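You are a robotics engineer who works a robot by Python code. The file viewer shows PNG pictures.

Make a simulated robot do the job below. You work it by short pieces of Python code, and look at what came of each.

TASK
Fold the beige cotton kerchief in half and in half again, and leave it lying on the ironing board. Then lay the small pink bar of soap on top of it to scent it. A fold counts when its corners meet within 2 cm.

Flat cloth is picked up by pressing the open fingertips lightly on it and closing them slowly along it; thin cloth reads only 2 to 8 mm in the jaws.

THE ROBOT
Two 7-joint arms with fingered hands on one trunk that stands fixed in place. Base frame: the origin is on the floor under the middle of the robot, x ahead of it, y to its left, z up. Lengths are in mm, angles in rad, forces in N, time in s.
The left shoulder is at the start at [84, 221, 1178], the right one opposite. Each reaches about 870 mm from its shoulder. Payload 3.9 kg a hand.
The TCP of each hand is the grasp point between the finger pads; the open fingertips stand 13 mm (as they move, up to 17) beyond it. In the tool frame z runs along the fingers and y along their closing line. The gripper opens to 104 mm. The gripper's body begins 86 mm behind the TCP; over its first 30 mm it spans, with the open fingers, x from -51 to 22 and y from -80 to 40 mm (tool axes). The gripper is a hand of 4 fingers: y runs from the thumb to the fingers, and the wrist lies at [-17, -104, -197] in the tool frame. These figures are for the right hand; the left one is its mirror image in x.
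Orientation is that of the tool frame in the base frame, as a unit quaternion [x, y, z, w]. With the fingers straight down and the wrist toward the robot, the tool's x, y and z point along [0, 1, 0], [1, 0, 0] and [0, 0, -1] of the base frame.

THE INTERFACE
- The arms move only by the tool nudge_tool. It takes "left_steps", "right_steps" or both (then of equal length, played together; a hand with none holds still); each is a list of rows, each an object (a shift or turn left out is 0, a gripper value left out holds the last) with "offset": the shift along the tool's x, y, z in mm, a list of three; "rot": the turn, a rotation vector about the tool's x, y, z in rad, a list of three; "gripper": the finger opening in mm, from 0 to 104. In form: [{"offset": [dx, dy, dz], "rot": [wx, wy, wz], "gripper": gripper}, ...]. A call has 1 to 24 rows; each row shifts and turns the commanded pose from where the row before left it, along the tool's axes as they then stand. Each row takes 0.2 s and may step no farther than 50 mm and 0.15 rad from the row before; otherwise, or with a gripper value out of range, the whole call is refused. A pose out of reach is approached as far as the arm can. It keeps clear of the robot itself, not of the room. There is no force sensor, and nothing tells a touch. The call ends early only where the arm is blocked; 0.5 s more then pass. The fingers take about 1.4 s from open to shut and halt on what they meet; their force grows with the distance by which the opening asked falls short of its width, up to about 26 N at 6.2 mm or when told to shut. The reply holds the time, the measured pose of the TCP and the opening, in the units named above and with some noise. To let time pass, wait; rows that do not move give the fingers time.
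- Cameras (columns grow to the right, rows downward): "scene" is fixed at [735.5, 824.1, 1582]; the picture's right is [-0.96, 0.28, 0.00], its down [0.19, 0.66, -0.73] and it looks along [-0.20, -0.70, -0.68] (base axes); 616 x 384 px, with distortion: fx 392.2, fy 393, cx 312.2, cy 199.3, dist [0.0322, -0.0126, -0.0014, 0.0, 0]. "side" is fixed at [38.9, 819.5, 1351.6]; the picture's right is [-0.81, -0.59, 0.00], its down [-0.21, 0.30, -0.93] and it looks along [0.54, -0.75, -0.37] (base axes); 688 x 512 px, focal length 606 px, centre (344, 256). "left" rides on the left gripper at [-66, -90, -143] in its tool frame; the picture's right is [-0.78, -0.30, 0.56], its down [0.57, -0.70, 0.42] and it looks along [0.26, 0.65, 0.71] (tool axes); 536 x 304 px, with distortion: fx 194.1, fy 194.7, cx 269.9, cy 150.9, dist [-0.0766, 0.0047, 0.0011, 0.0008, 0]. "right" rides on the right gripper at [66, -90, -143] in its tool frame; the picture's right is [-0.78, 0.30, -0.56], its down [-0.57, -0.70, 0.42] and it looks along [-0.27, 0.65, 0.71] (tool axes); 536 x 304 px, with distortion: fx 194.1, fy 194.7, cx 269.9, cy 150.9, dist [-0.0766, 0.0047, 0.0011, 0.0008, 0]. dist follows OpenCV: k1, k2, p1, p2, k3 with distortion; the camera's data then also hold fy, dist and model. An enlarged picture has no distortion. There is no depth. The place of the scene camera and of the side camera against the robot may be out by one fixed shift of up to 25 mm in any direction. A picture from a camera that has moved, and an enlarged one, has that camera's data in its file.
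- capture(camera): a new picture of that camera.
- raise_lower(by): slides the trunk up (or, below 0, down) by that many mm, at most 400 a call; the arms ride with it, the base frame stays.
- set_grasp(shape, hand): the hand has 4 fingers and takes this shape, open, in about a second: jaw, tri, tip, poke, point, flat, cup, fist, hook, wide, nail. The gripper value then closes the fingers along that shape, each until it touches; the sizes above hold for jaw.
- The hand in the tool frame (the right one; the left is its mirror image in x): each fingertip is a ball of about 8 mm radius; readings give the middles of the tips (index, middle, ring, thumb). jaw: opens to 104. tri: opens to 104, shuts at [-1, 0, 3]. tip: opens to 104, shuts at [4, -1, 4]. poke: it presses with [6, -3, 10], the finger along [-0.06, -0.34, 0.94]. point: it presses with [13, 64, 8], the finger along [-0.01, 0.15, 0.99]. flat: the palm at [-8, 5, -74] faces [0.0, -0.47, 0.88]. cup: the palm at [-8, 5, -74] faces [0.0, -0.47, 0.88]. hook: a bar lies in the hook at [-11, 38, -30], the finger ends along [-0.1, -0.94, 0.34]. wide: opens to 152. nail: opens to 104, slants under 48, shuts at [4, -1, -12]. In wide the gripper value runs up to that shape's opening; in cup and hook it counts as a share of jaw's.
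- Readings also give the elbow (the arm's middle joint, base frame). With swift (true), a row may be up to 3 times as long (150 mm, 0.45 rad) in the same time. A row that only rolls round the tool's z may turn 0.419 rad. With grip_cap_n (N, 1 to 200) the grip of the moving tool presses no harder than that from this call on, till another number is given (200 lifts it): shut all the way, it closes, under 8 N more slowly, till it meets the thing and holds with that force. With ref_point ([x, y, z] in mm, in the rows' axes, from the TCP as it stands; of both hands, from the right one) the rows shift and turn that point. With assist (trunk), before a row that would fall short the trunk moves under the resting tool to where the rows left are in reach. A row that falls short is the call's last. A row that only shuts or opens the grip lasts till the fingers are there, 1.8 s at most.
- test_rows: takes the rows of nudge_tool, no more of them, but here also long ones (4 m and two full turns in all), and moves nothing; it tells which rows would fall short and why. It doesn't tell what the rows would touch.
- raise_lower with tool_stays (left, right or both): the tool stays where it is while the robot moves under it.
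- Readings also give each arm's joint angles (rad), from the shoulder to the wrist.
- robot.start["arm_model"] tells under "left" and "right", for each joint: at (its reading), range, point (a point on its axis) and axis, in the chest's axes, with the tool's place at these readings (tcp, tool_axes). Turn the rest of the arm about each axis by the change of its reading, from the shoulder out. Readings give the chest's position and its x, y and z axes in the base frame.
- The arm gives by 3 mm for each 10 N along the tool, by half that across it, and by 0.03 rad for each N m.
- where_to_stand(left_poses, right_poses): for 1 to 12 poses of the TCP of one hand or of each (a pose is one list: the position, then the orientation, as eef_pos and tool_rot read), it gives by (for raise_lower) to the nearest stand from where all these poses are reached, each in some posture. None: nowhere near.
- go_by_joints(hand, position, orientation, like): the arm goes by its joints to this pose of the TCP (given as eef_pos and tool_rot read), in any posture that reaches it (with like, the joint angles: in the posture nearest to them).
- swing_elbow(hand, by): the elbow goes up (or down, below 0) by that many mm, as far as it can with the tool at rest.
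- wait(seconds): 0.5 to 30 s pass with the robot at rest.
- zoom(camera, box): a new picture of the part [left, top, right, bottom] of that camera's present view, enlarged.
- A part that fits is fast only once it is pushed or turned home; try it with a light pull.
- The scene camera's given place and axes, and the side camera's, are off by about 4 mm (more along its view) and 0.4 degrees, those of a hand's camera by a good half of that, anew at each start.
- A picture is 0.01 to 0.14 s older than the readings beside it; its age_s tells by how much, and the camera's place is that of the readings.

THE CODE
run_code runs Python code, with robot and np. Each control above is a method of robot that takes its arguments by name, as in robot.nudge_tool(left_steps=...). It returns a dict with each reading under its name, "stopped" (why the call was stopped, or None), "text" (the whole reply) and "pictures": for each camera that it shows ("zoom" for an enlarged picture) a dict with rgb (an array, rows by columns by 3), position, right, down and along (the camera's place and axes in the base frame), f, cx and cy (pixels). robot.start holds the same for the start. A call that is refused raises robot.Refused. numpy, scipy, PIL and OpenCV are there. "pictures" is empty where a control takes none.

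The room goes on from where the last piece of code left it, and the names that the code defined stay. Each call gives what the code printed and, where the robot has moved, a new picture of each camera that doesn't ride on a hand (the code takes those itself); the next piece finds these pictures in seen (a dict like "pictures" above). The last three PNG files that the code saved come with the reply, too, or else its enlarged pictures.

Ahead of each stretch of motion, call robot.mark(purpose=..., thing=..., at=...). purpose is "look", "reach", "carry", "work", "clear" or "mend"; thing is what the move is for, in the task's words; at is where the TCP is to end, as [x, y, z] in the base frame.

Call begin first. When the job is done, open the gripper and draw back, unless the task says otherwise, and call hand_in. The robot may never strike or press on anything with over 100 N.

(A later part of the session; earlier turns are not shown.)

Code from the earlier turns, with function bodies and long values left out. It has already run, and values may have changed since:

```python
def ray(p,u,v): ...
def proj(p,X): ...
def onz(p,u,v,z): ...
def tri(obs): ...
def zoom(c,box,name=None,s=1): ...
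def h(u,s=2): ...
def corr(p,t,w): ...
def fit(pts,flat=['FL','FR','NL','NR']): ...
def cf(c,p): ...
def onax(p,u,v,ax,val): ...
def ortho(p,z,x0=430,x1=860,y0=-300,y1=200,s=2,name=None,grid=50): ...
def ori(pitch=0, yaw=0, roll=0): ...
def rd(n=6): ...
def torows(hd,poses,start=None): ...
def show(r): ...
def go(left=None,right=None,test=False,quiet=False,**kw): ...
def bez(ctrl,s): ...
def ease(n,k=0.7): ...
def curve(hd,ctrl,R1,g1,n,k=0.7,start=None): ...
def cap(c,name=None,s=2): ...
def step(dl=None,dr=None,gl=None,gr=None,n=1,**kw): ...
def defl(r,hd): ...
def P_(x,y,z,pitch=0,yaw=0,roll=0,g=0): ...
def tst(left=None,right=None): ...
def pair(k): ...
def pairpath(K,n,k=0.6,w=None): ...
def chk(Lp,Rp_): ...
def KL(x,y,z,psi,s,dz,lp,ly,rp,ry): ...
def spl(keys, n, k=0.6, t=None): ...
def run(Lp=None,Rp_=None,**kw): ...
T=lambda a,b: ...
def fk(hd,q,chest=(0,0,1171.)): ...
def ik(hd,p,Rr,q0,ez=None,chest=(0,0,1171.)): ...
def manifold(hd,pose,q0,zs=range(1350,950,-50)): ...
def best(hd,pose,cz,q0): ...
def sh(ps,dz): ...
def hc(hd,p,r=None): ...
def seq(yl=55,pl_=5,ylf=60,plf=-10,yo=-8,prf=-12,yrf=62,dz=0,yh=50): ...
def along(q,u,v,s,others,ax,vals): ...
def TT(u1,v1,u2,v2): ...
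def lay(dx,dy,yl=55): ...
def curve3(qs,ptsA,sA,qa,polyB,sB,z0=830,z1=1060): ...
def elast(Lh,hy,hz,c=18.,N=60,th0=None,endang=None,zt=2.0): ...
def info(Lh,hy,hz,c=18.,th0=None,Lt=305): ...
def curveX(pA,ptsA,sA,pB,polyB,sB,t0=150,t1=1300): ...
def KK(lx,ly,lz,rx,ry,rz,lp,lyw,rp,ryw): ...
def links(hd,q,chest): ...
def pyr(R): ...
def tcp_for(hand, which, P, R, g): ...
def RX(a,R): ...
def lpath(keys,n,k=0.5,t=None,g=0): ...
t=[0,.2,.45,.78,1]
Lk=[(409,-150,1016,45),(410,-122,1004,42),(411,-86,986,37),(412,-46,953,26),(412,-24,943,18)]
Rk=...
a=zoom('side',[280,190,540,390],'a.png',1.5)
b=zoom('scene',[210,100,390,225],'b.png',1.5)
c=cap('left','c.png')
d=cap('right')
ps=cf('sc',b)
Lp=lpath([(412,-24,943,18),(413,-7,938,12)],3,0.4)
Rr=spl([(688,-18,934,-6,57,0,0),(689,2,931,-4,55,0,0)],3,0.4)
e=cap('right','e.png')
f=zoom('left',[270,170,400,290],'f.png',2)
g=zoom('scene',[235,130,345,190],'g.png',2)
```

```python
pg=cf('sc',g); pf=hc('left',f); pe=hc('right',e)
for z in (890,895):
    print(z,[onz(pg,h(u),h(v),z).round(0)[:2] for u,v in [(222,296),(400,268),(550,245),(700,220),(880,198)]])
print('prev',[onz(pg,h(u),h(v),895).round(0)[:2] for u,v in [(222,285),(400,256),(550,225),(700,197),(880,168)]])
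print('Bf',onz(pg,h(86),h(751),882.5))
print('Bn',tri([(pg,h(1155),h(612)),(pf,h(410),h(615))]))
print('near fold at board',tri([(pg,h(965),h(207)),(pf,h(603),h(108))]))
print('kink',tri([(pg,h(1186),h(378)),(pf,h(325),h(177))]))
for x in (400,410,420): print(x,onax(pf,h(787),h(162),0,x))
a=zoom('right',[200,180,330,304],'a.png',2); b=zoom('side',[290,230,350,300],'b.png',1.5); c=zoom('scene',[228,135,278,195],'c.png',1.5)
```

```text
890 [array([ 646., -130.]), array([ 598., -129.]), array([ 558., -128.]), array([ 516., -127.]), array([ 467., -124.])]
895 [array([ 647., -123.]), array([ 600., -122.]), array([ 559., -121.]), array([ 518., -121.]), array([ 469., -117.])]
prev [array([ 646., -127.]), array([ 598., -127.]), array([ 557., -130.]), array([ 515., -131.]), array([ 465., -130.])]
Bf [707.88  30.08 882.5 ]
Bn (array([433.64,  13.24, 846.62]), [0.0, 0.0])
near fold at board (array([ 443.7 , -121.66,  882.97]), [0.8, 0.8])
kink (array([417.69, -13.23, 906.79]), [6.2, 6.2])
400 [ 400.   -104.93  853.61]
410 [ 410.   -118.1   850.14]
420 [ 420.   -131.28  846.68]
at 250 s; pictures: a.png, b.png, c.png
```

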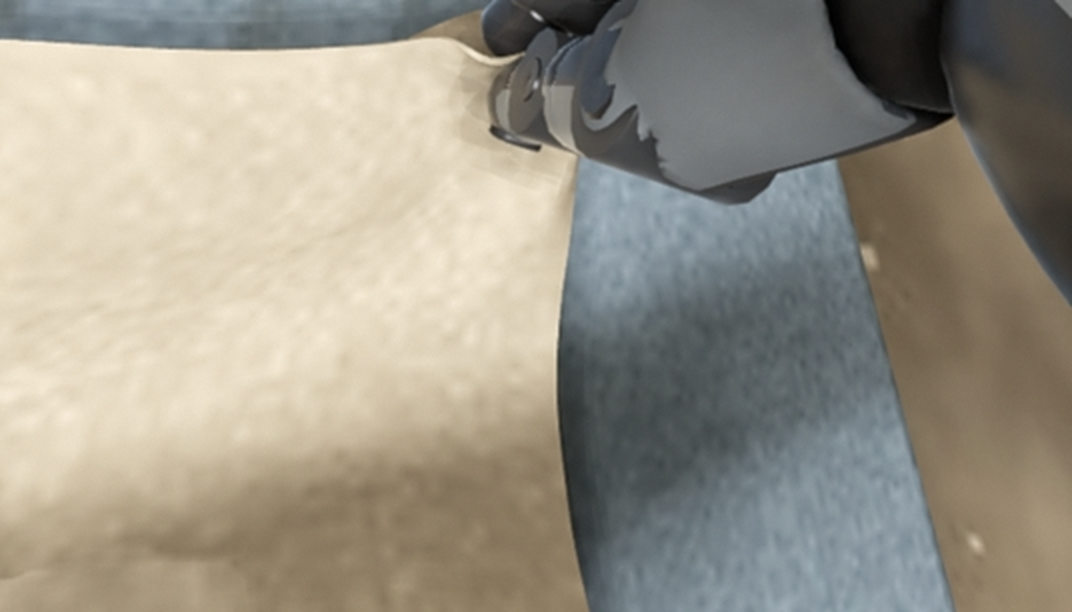

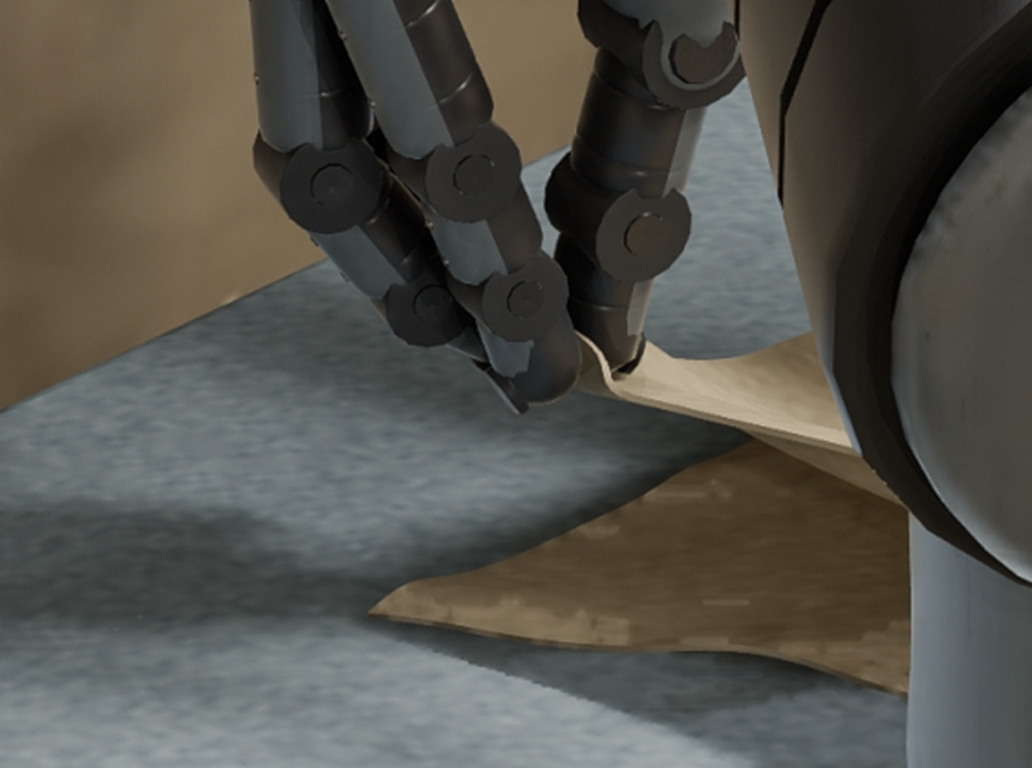

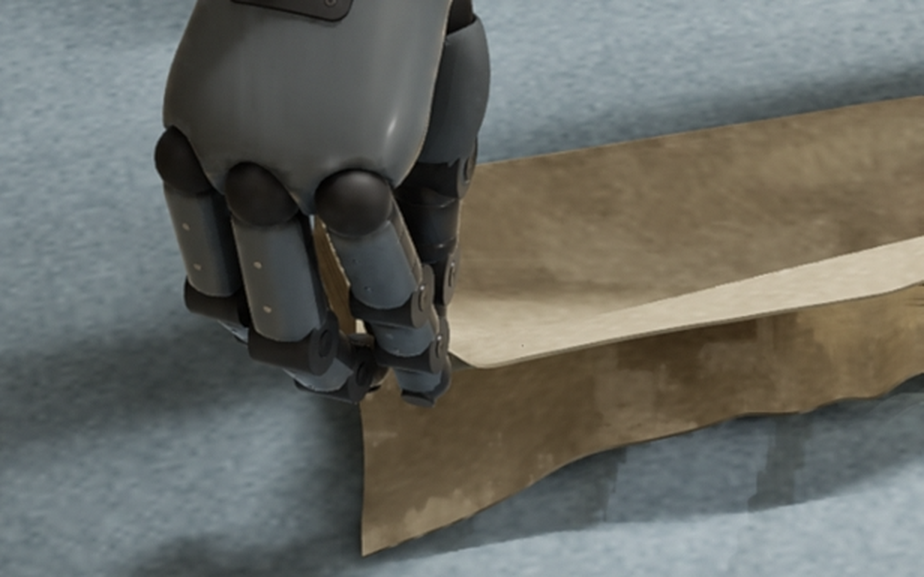

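```python
robot.mark(purpose='mend',thing='beige cotton kerchief',at=[410,-138,1020])
t=[0,.36,.74,1]
Lp=lpath([(413,-7,938,12),(412,-40,990,26),(411,-95,1024,38),(410,-138,1020,44)],8,0.6,t)
Rr=spl([(689,2,931,-4,55,0,0),(689,-28,975,0,56,0,0),(688,-80,1012,4,58,0,0),(688,-122,1016,7,60,0,0)],8,0.6,t)
r=run(Lp,Rr)
a=zoom('scene',[235,100,345,190],'a.png',1.5)
robot.mark(purpose='work',thing='beige cotton kerchief',at=[412,-20,939])
t=[0,.16,.4,.73,1]
Lp=lpath([(410,-138,1020,44),(411,-115,1010,42),(411,-84,993,37),(412,-50,959,26),(412,-20,939,14)],12,0.35,t)
Rr=spl([(688,-122,1016,7,60,0,0),(689,-102,1003,4,60,0,0),(690,-72,986,1,59,0,0),(690.5,-30,950,-3,57,0,0),(690.5,6,931,-4,55,0,0)],12,0.35,t)
r=run(Lp,Rr)
f=zoom('left',[270,170,400,290],'f.png',2); g=zoom('scene',[235,130,345,190],'g.png',2)
```

```text
left p [ 409.4 -136.9 1020.5] err [-0.6  1.1  0.5] rot err mrad [-3.75  0.55  5.99] gap 0.1 elbow [359.0, 321.7, 1257.9]
   tips [[-7.2, 5.8, 5.3], [11.6, 4.3, 5.5], [28.8, 1.3, 0.3], [1.1, -5.7, 4.2]] tipz [1016.84 1024.22 1033.82 1014.86] j [1.44, 0.72, -2.0, 2.18, -0.64, -0.96, 1.68]
right p [ 685.4 -119.5 1015.8] err [-2.6  2.5 -0.2] rot err mrad [-0.35  6.09 -2.97] gap 0.0 elbow [331.7, -376.4, 1290.2]
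   tips [[7.2, 4.1, 3.6], [-11.0, 4.1, 4.9], [-29.7, -0.5, 0.3], [-1.8, -7.5, 4.3]] tipz [1012.75 1011.36 1015.29 1010.63] j [1.47, 0.96, -1.81, 1.15, -0.44, 0.65, 1.95]
t 251.7 stopped None chest [0.5, -0.7, 1260.4]
left p [412.5 -18.4 938.7] err [ 0.5  1.6 -0.3] rot err mrad [ 1.44  1.84 -0.32] gap 0.1 elbow [302.5, 397.6, 1184.0]
   tips [[-7.2, 5.8, 5.3], [11.6, 4.3, 5.5], [28.8, 1.3, 0.3], [1.1, -5.7, 4.2]] tipz [940.45 941.94 944.19 931.99] j [1.08, 0.9, -2.09, 1.81, -1.6, -1.21, 2.58]
right p [688.5   9.5 931.4] err [-2.   3.5  0.4] rot err mrad [-6.2   5.07 -1.01] gap 0.0 elbow [377.0, -244.9, 1262.5]
   tips [[7.2, 4.1, 3.6], [-11.0, 4.1, 4.9], [-29.7, -0.5, 0.3], [-1.8, -7.5, 4.3]] tipz [927.5  926.19 931.12 927.69] j [1.54, 0.47, -2.04, 0.81, -0.49, 0.6, 2.31]
t 254.5 stopped None chest [0.7, 0.1, 1260.7]
at 255 s; pictures: scene, side, a.png, f.png, g.png
```

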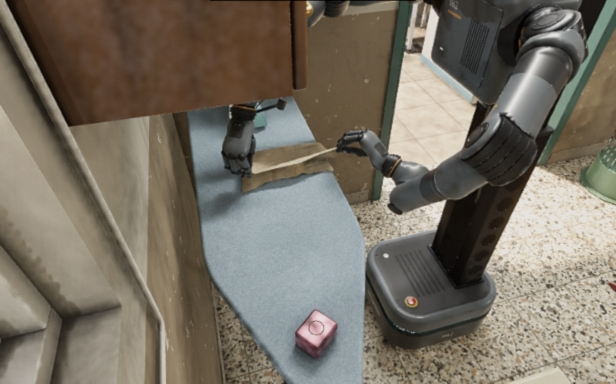

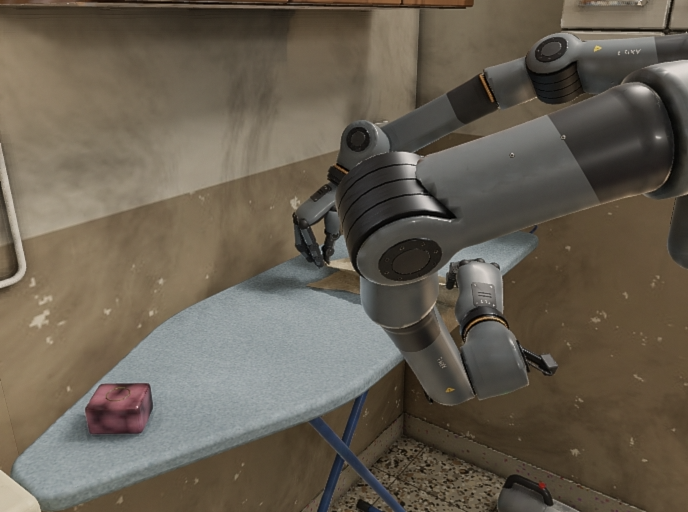

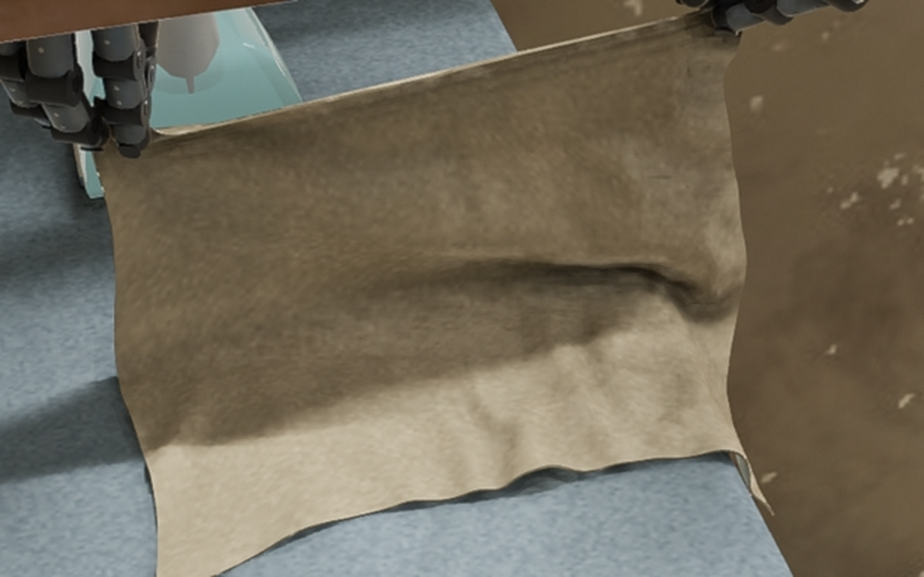

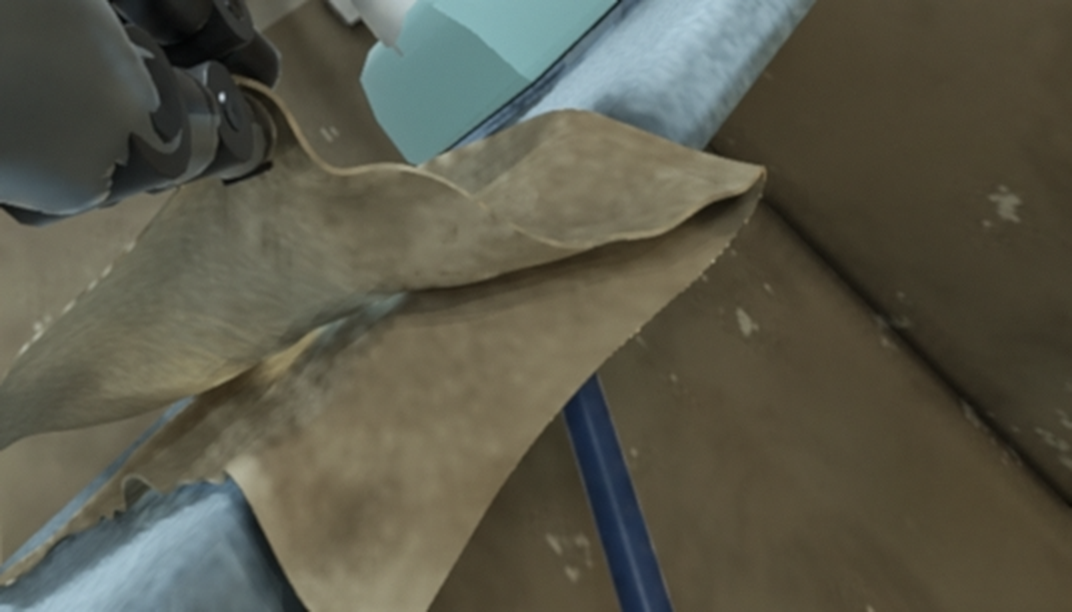

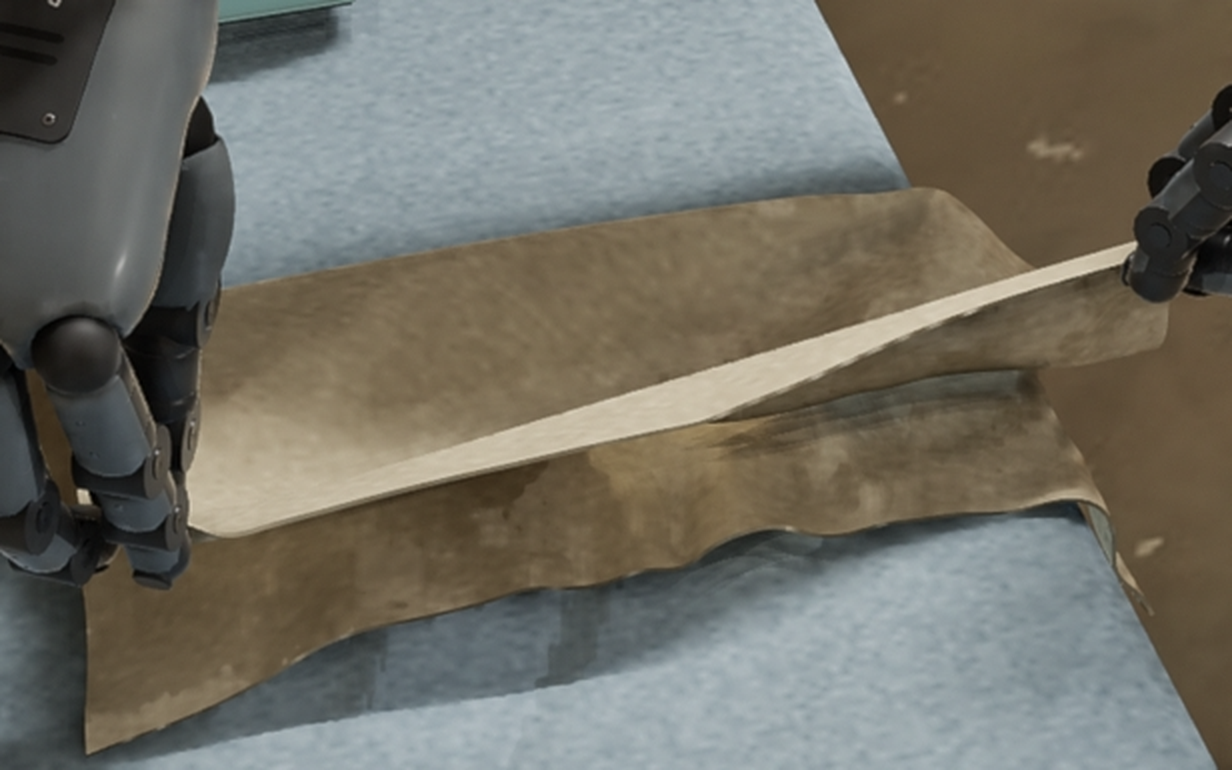

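```python
pg=cf('sc',g); pf=hc('left',f)
for z in (895,):
    print(z,[onz(pg,h(u),h(v),z).round(0)[:2] for u,v in [(222,290),(400,259),(550,232),(700,210),(880,191)]])
print('Bf',onz(pg,h(87),h(755),882.5))
print('near fold at board',tri([(pg,h(935),h(190)),(pf,h(580),h(110))]))
for x in (410,415,420,425): print(x,onax(pf,h(765),h(170),0,x))
a=zoom('right',[200,180,330,304],'a.png',2); b=zoom('side',[290,230,360,300],'b.png',1.5); c=cap('left','c.png')
```

```text
895 [array([ 646., -125.]), array([ 599., -126.]), array([ 558., -126.]), array([ 517., -125.]), array([ 468., -120.])]
Bf [707.87  31.55 882.5 ]
near fold at board (array([ 448.72, -132.92,  882.28]), [0.5, 0.5])
410 [ 410.   -122.97  849.4 ]
415 [ 415.   -129.2   847.51]
420 [ 420.   -135.43  845.61]
425 [ 425.   -141.66  843.72]
at 255 s; pictures: a.png, b.png, c.png
```

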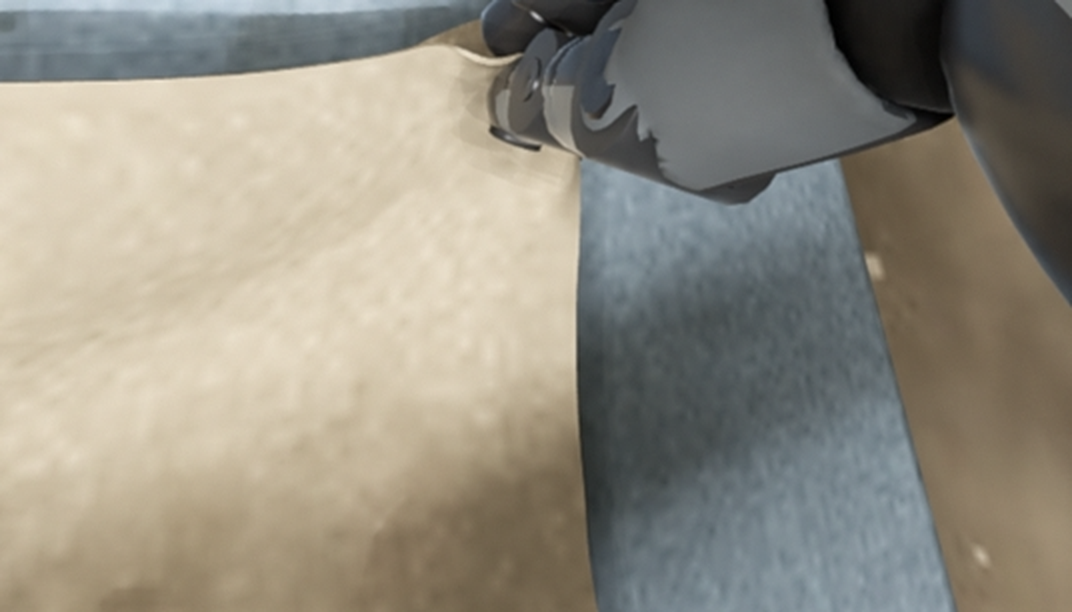

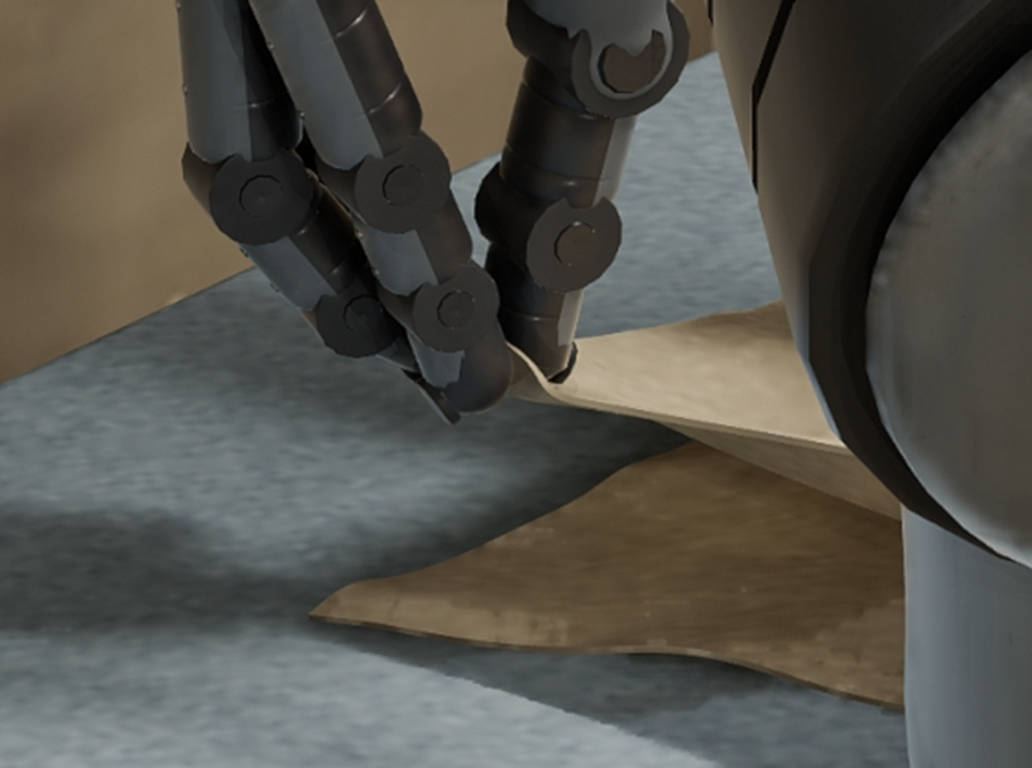

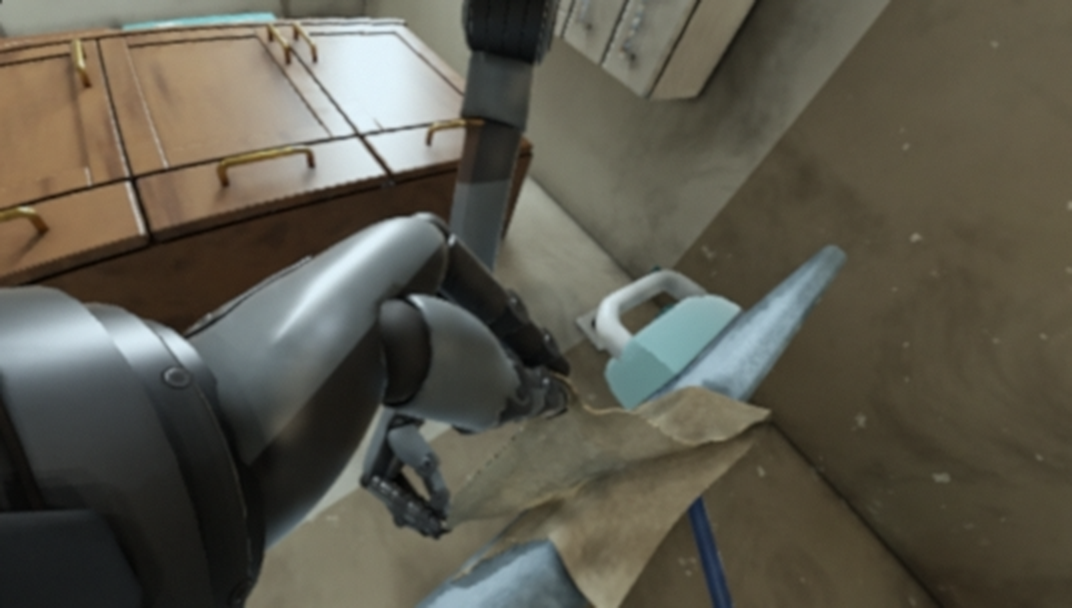

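```python
robot.mark(purpose='work',thing='beige cotton kerchief',at=[690,15,942])
Rr=spl([(690.5,6,931,-4,55,0,0),(690.5,13.5,942,-2,54,0,0)],3,0.3)
r=run(None,Rr)
b=zoom('side',[290,230,360,300],'b.png',1.5); f=zoom('left',[270,170,400,290],'f.png',2); g=zoom('scene',[235,130,345,190],'g.png',2)
```

```text
left p [412.6 -18.4 938.8] err [ 0.6  1.6 -0.2] rot err mrad [ 2.4   2.32 -0.81] gap 0.1 elbow [302.5, 397.6, 1184.0]
   tips [[-7.2, 5.8, 5.3], [11.6, 4.3, 5.5], [28.8, 1.3, 0.3], [1.1, -5.7, 4.2]] tipz [940.54 942.04 944.29 932.09] j [1.08, 0.9, -2.09, 1.81, -1.6, -1.21, 2.58]
right p [687.4  17.3 943.4] err [-3.1  3.8  1.4] rot err mrad [-1.68  3.89 -1.94] gap 0.0 elbow [380.6, -250.0, 1273.1]
   tips [[7.2, 4.1, 3.6], [-11.0, 4.1, 4.9], [-29.7, -0.5, 0.3], [-1.8, -7.5, 4.3]] tipz [939.66 938.32 943.06 939.39] j [1.56, 0.49, -2.03, 0.87, -0.5, 0.55, 2.35]
t 255.6 stopped None chest [0.7, -0.0, 1260.7]
at 256 s; pictures: scene, side, b.png, f.png, g.png
```

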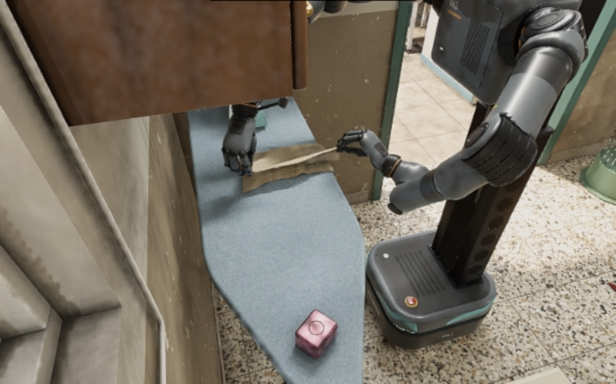

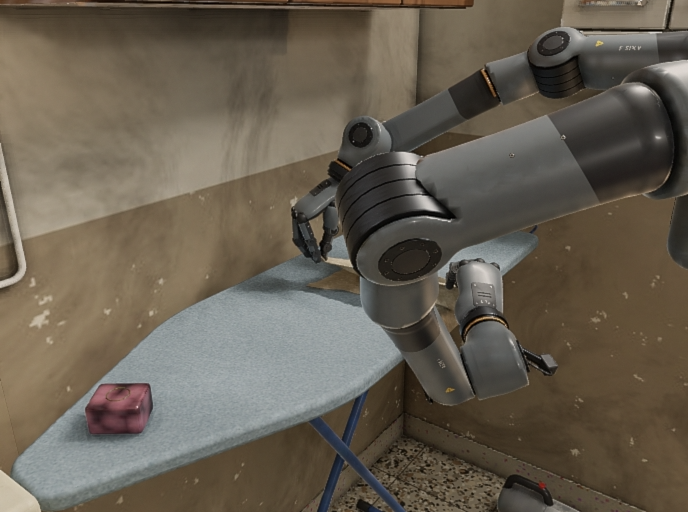

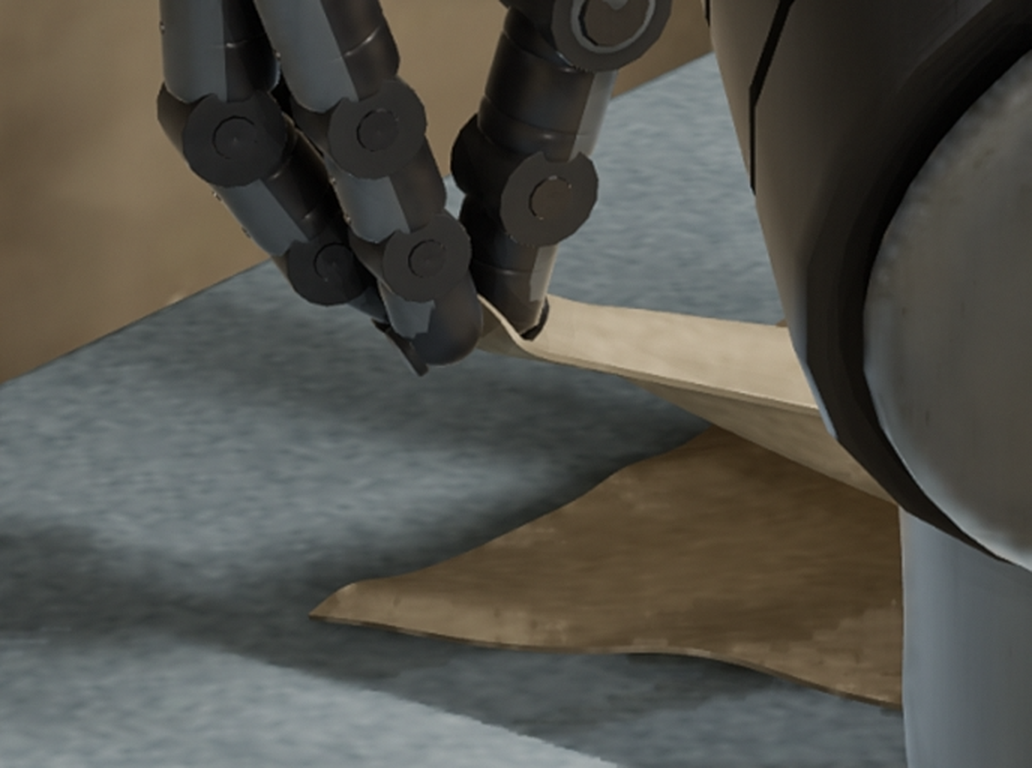

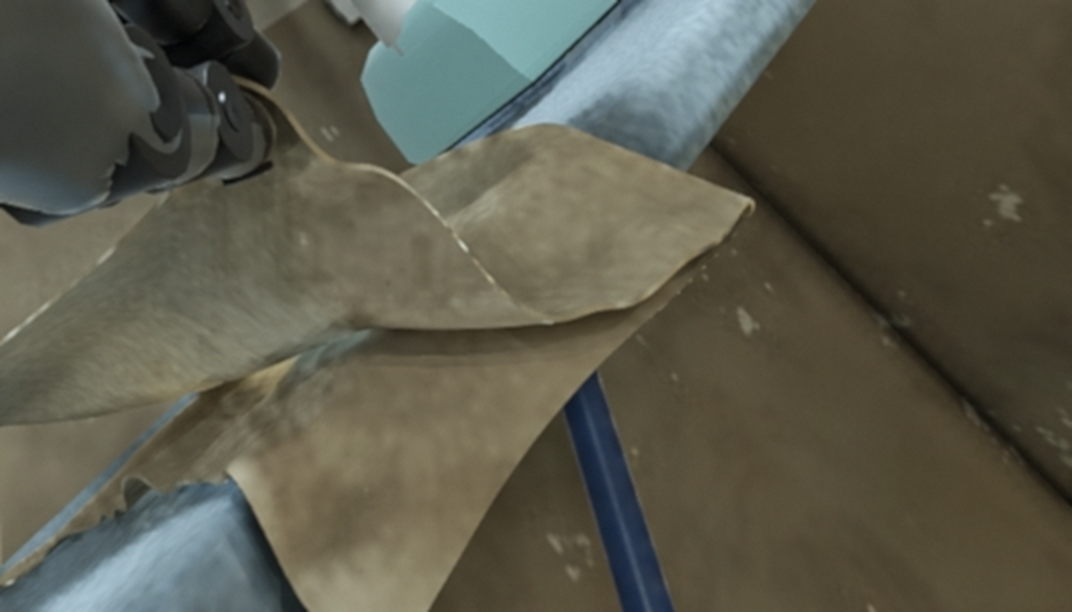

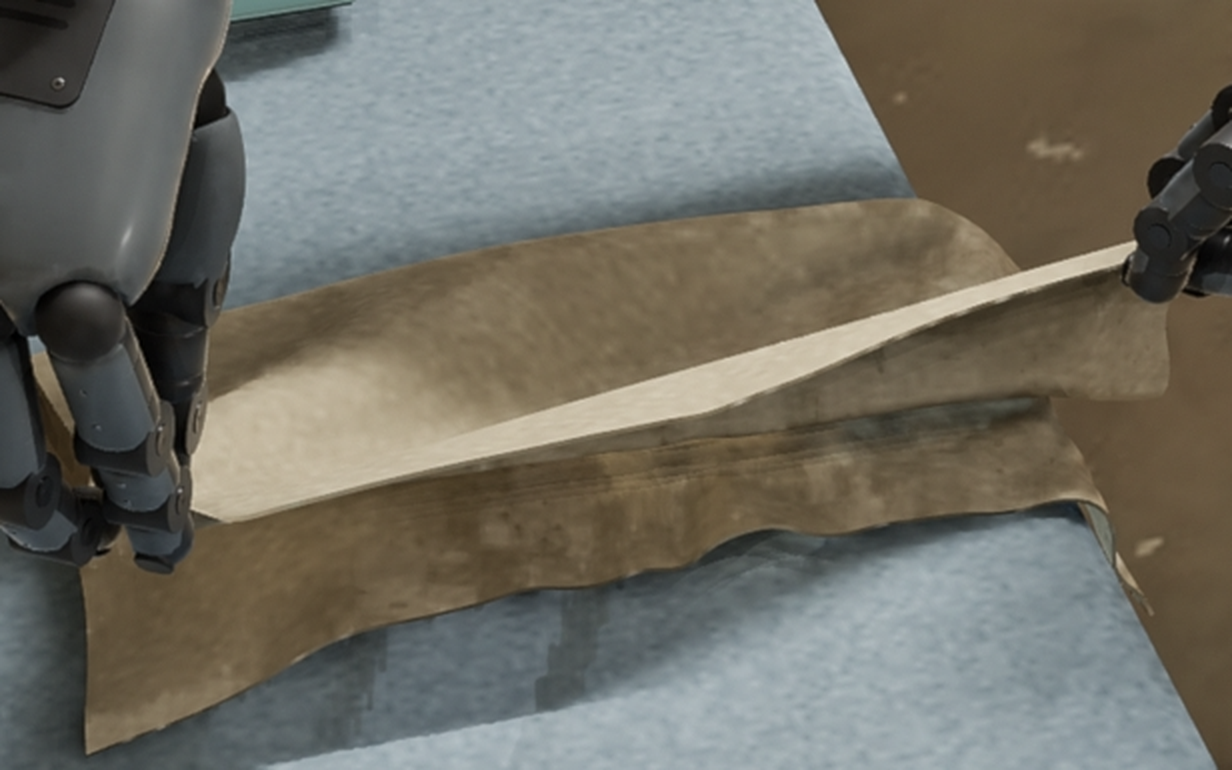

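```python
pg=cf('sc',g); pf=hc('left',f)
print([onz(pg,h(u),h(v),895).round(0)[:2] for u,v in [(222,311),(400,265),(550,236),(700,215),(880,199)]])
print('Bf',onz(pg,h(87),h(755),882.5))
print('near fold at board',tri([(pg,h(935),h(201)),(pf,h(560),h(124))]))
for x in (410,415,420,425): print(x,onax(pf,h(752),h(205),0,x))
ne_l=[(245,82),(285,115),(330,160),(385,172),(430,205),(480,265),(545,322),(620,308),(680,270),(725,235),(752,205)]
E=curveX(pf,ne_l,2,pg,[(1165,290),(1168,330),(1168,385),(1160,397),(1100,400),(1050,398),(1040,350),(1020,270)],2,120,330); print(E.round(1))
```

```text
[array([ 648., -116.]), array([ 599., -123.]), array([ 558., -125.]), array([ 518., -123.]), array([ 469., -116.])]
Bf [707.87  31.55 882.5 ]
near fold at board (array([ 451.07, -125.56,  883.55]), [0.9, 0.9])
410 [ 410.   -110.57  847.77]
415 [ 415.   -116.41  845.82]
420 [ 420.   -122.24  843.87]
425 [ 425.   -128.08  841.92]
[[414.9 -30.  936.8  75.9]
 [415.7 -33.  926.6  47.1]
 [416.9 -35.2 914.    9.5]
 [414.6 -42.2 905.2   0.4]
 [443.7 -66.7 892.1   0.3]
 [440.4 -64.  875.6   0.4]
 [431.6 -60.9 860.1   1. ]
 [407.5 -59.  857.9   0. ]
 [428.  -97.7 845.7   0.1]
 [397.  -83.3 853.9   0.5]
 [393.9 -91.7 854.1   0.6]]
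at 256 s; pictures: none, as the robot has not moved
```

```python
for (u,v) in ne_l:
    s=''
    for x in (400,410,420,430):
        X=onax(pf,h(u),h(v),0,x); q=(proj(pg,X[None])[0]+.5)*2-.5
        s+=f' | {X[1]:.0f},{X[2]:.0f} d{np.hypot(450-x,882-X[2]):.0f} @{q[0]:.0f},{q[1]:.0f}'
    print((u,v),s)
print('lower edge')
for (u,v) in [(428,610),(500,490),(560,410),(620,345),(690,280),(735,230)]:
    s=''
    for x in (420,430,435):
        X=onax(pf,h(u),h(v),0,x); q=(proj(pg,X[None])[0]+.5)*2-.5
        s+=f' | {X[1]:.0f},{X[2]:.0f} d{np.hypot(450-x,882-X[2]):.0f} @{q[0]:.0f},{q[1]:.0f}'
    print((u,v),s)
a=zoom('scene',[305,135,355,185],'a.png',1.5); b=zoom('side',[420,250,520,350],'b.png',1.5); c=zoom('left',[320,185,400,245],'c.png',2)
```

```text
(245, 82)  | -21,934 d72 @1254,237 | -27,936 d67 @1208,223 | -33,938 d63 @1162,210 | -40,939 d61 @1117,197
(285, 115)  | -23,925 d66 @1249,262 | -29,926 d59 @1203,251 | -36,927 d54 @1157,239 | -42,928 d50 @1112,228
(330, 160)  | -24,913 d59 @1244,296 | -31,914 d51 @1198,287 | -37,914 d44 @1153,278 | -44,914 d38 @1108,269
(385, 172)  | -32,906 d55 @1232,304 | -39,905 d46 @1186,296 | -46,905 d38 @1140,287 | -53,905 d30 @1095,279
(430, 205)  | -35,896 d52 @1226,328 | -42,895 d42 @1180,321 | -49,894 d32 @1134,314 | -57,893 d23 @1089,307
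(480, 265)  | -35,883 d50 @1223,369 | -42,881 d40 @1178,365 | -49,879 d30 @1132,360 | -56,877 d21 @1087,356
(545, 322)  | -37,869 d52 @1217,406 | -45,866 d43 @1171,404 | -52,863 d35 @1126,402 | -60,861 d29 @1081,400
(620, 308)  | -53,860 d54 @1196,397 | -61,857 d47 @1150,395 | -70,854 d41 @1104,392 | -78,850 d37 @1058,390
(680, 270)  | -70,856 d56 @1173,372 | -80,852 d50 @1126,368 | -90,849 d45 @1079,364 | -100,845 d42 @1033,360
(725, 235)  | -87,853 d58 @1153,347 | -97,849 d52 @1105,341 | -108,845 d48 @1058,336 | -119,841 d45 @1012,331
(752, 205)  | -99,852 d58 @1138,324 | -111,848 d53 @1090,317 | -122,844 d49 @1042,311 | -134,840 d47 @996,304
lower edge
(428, 610)  | 4,851 d43 @1194,568 | -0,847 d40 @1151,576 | -2,845 d40 @1130,580
(500, 490)  | -20,852 d42 @1163,507 | -26,849 d39 @1120,511 | -29,847 d38 @1098,513
(560, 410)  | -41,852 d43 @1137,461 | -48,848 d39 @1093,462 | -52,847 d38 @1071,463
(620, 345)  | -63,850 d44 @1111,419 | -71,846 d41 @1066,418 | -75,845 d40 @1044,417
(690, 280)  | -90,846 d47 @1079,372 | -100,842 d45 @1033,368 | -105,840 d44 @1010,367
(735, 230)  | -112,844 d48 @1054,332 | -123,840 d46 @1007,326 | -128,838 d46 @984,324
at 256 s; pictures: a.png, b.png, c.png
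```

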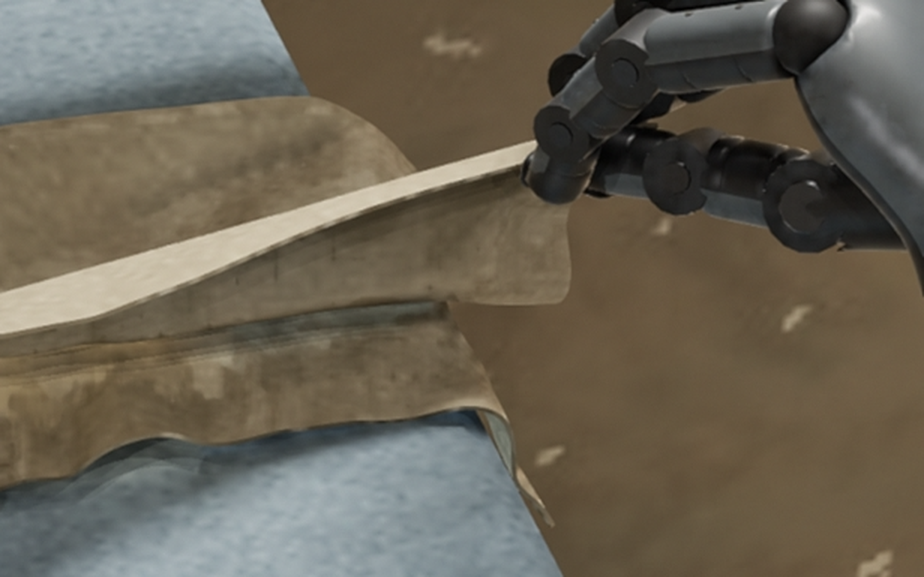

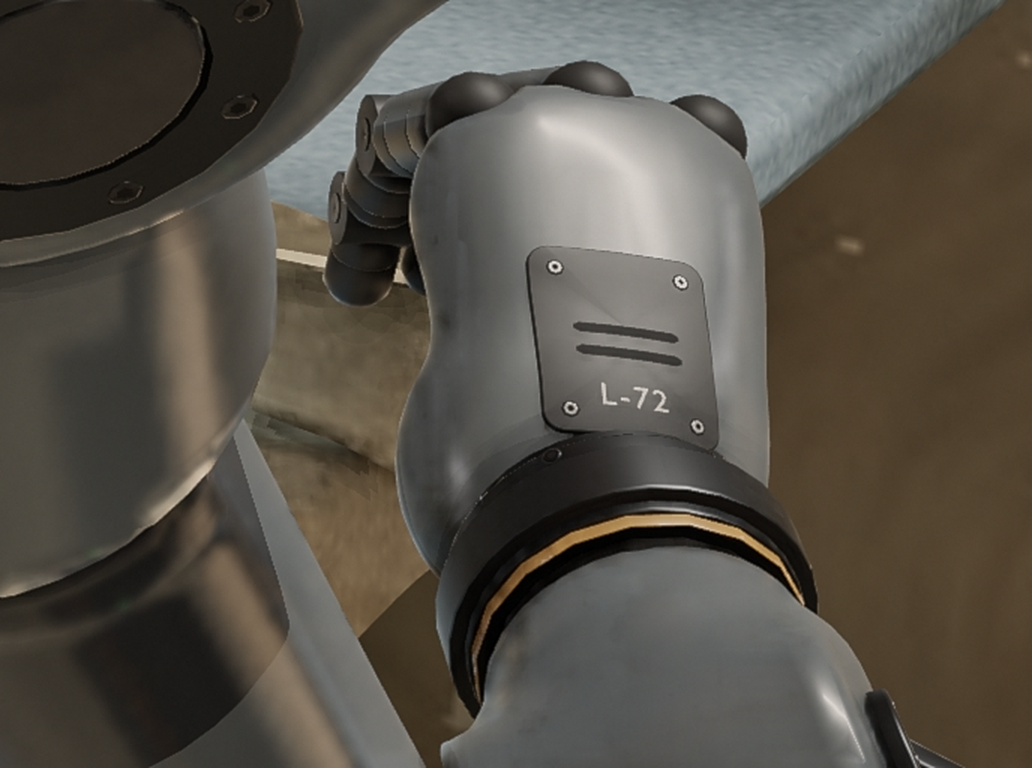

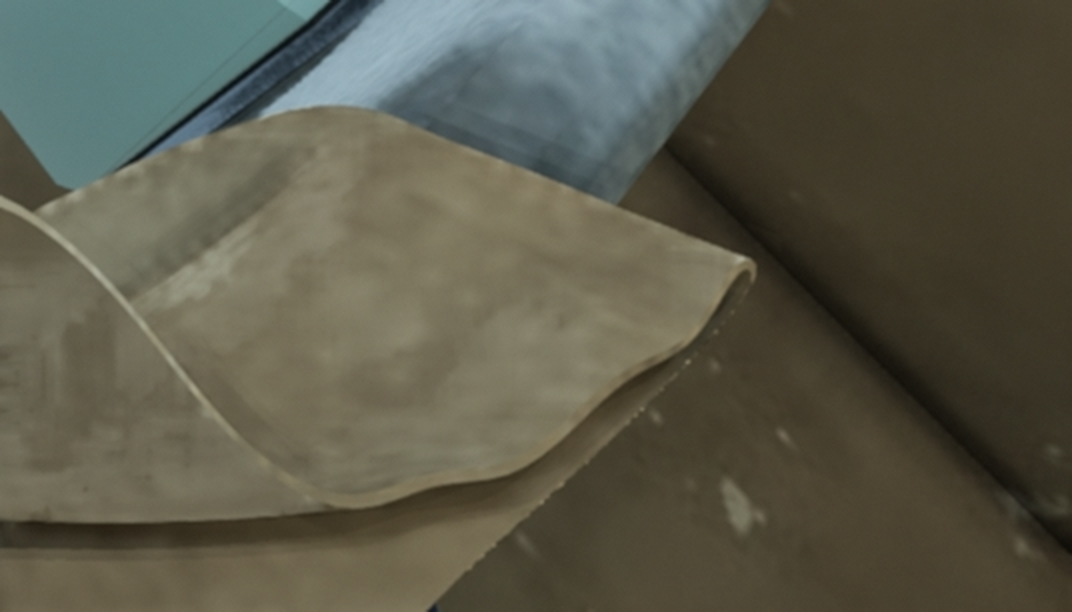

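```python
robot.mark(purpose='work',thing='beige cotton kerchief',at=[694,23,902])
t=[0,.5,1]
Lp=lpath([(412,-20,939,14),(412,2,925,7),(412,7,894,0)],6,0.5,t)
Rr=spl([(690.5,13.5,942,-2,54,0,0),(694,17.5,921,4,52,0,0),(697,20,902,10,50,0,0)],6,0.5,t)
r=run(Lp,Rr)
b=zoom('side',[290,230,360,300],'b.png',1.5); f=zoom('left',[270,170,400,290],'f.png',2); g=zoom('scene',[235,130,355,205],'g.png',2)
```

```text
left p [412.8   8.1 893.9] err [ 0.8  1.1 -0.1] rot err mrad [ 0.13 -5.5   6.16] gap 0.1 elbow [293.7, 374.1, 1132.0]
   tips [[-7.2, 5.8, 5.3], [11.6, 4.3, 5.5], [28.8, 1.3, 0.3], [1.1, -5.7, 4.2]] tipz [898.12 896.7  895.2  887.32] j [0.9, 0.76, -2.07, 1.48, -1.73, -1.49, 2.86]
right p [694.6  22.1 902.4] err [-2.4  2.1  0.4] rot err mrad [-3.64  7.33  0.36] gap 0.0 elbow [368.8, -278.8, 1221.7]
   tips [[6.6, 2.7, 2.8], [-11.0, 4.1, 4.9], [-29.7, -0.5, 0.3], [-0.9, -8.8, 3.7]] tipz [900.11 898.21 901.92 897.29] j [1.35, 0.55, -1.85, 0.94, -0.48, 0.28, 2.17]
t 257.5 stopped None chest [-0.3, -0.3, 1260.7]
at 257 s; pictures: scene, side, b.png, f.png, g.png
```

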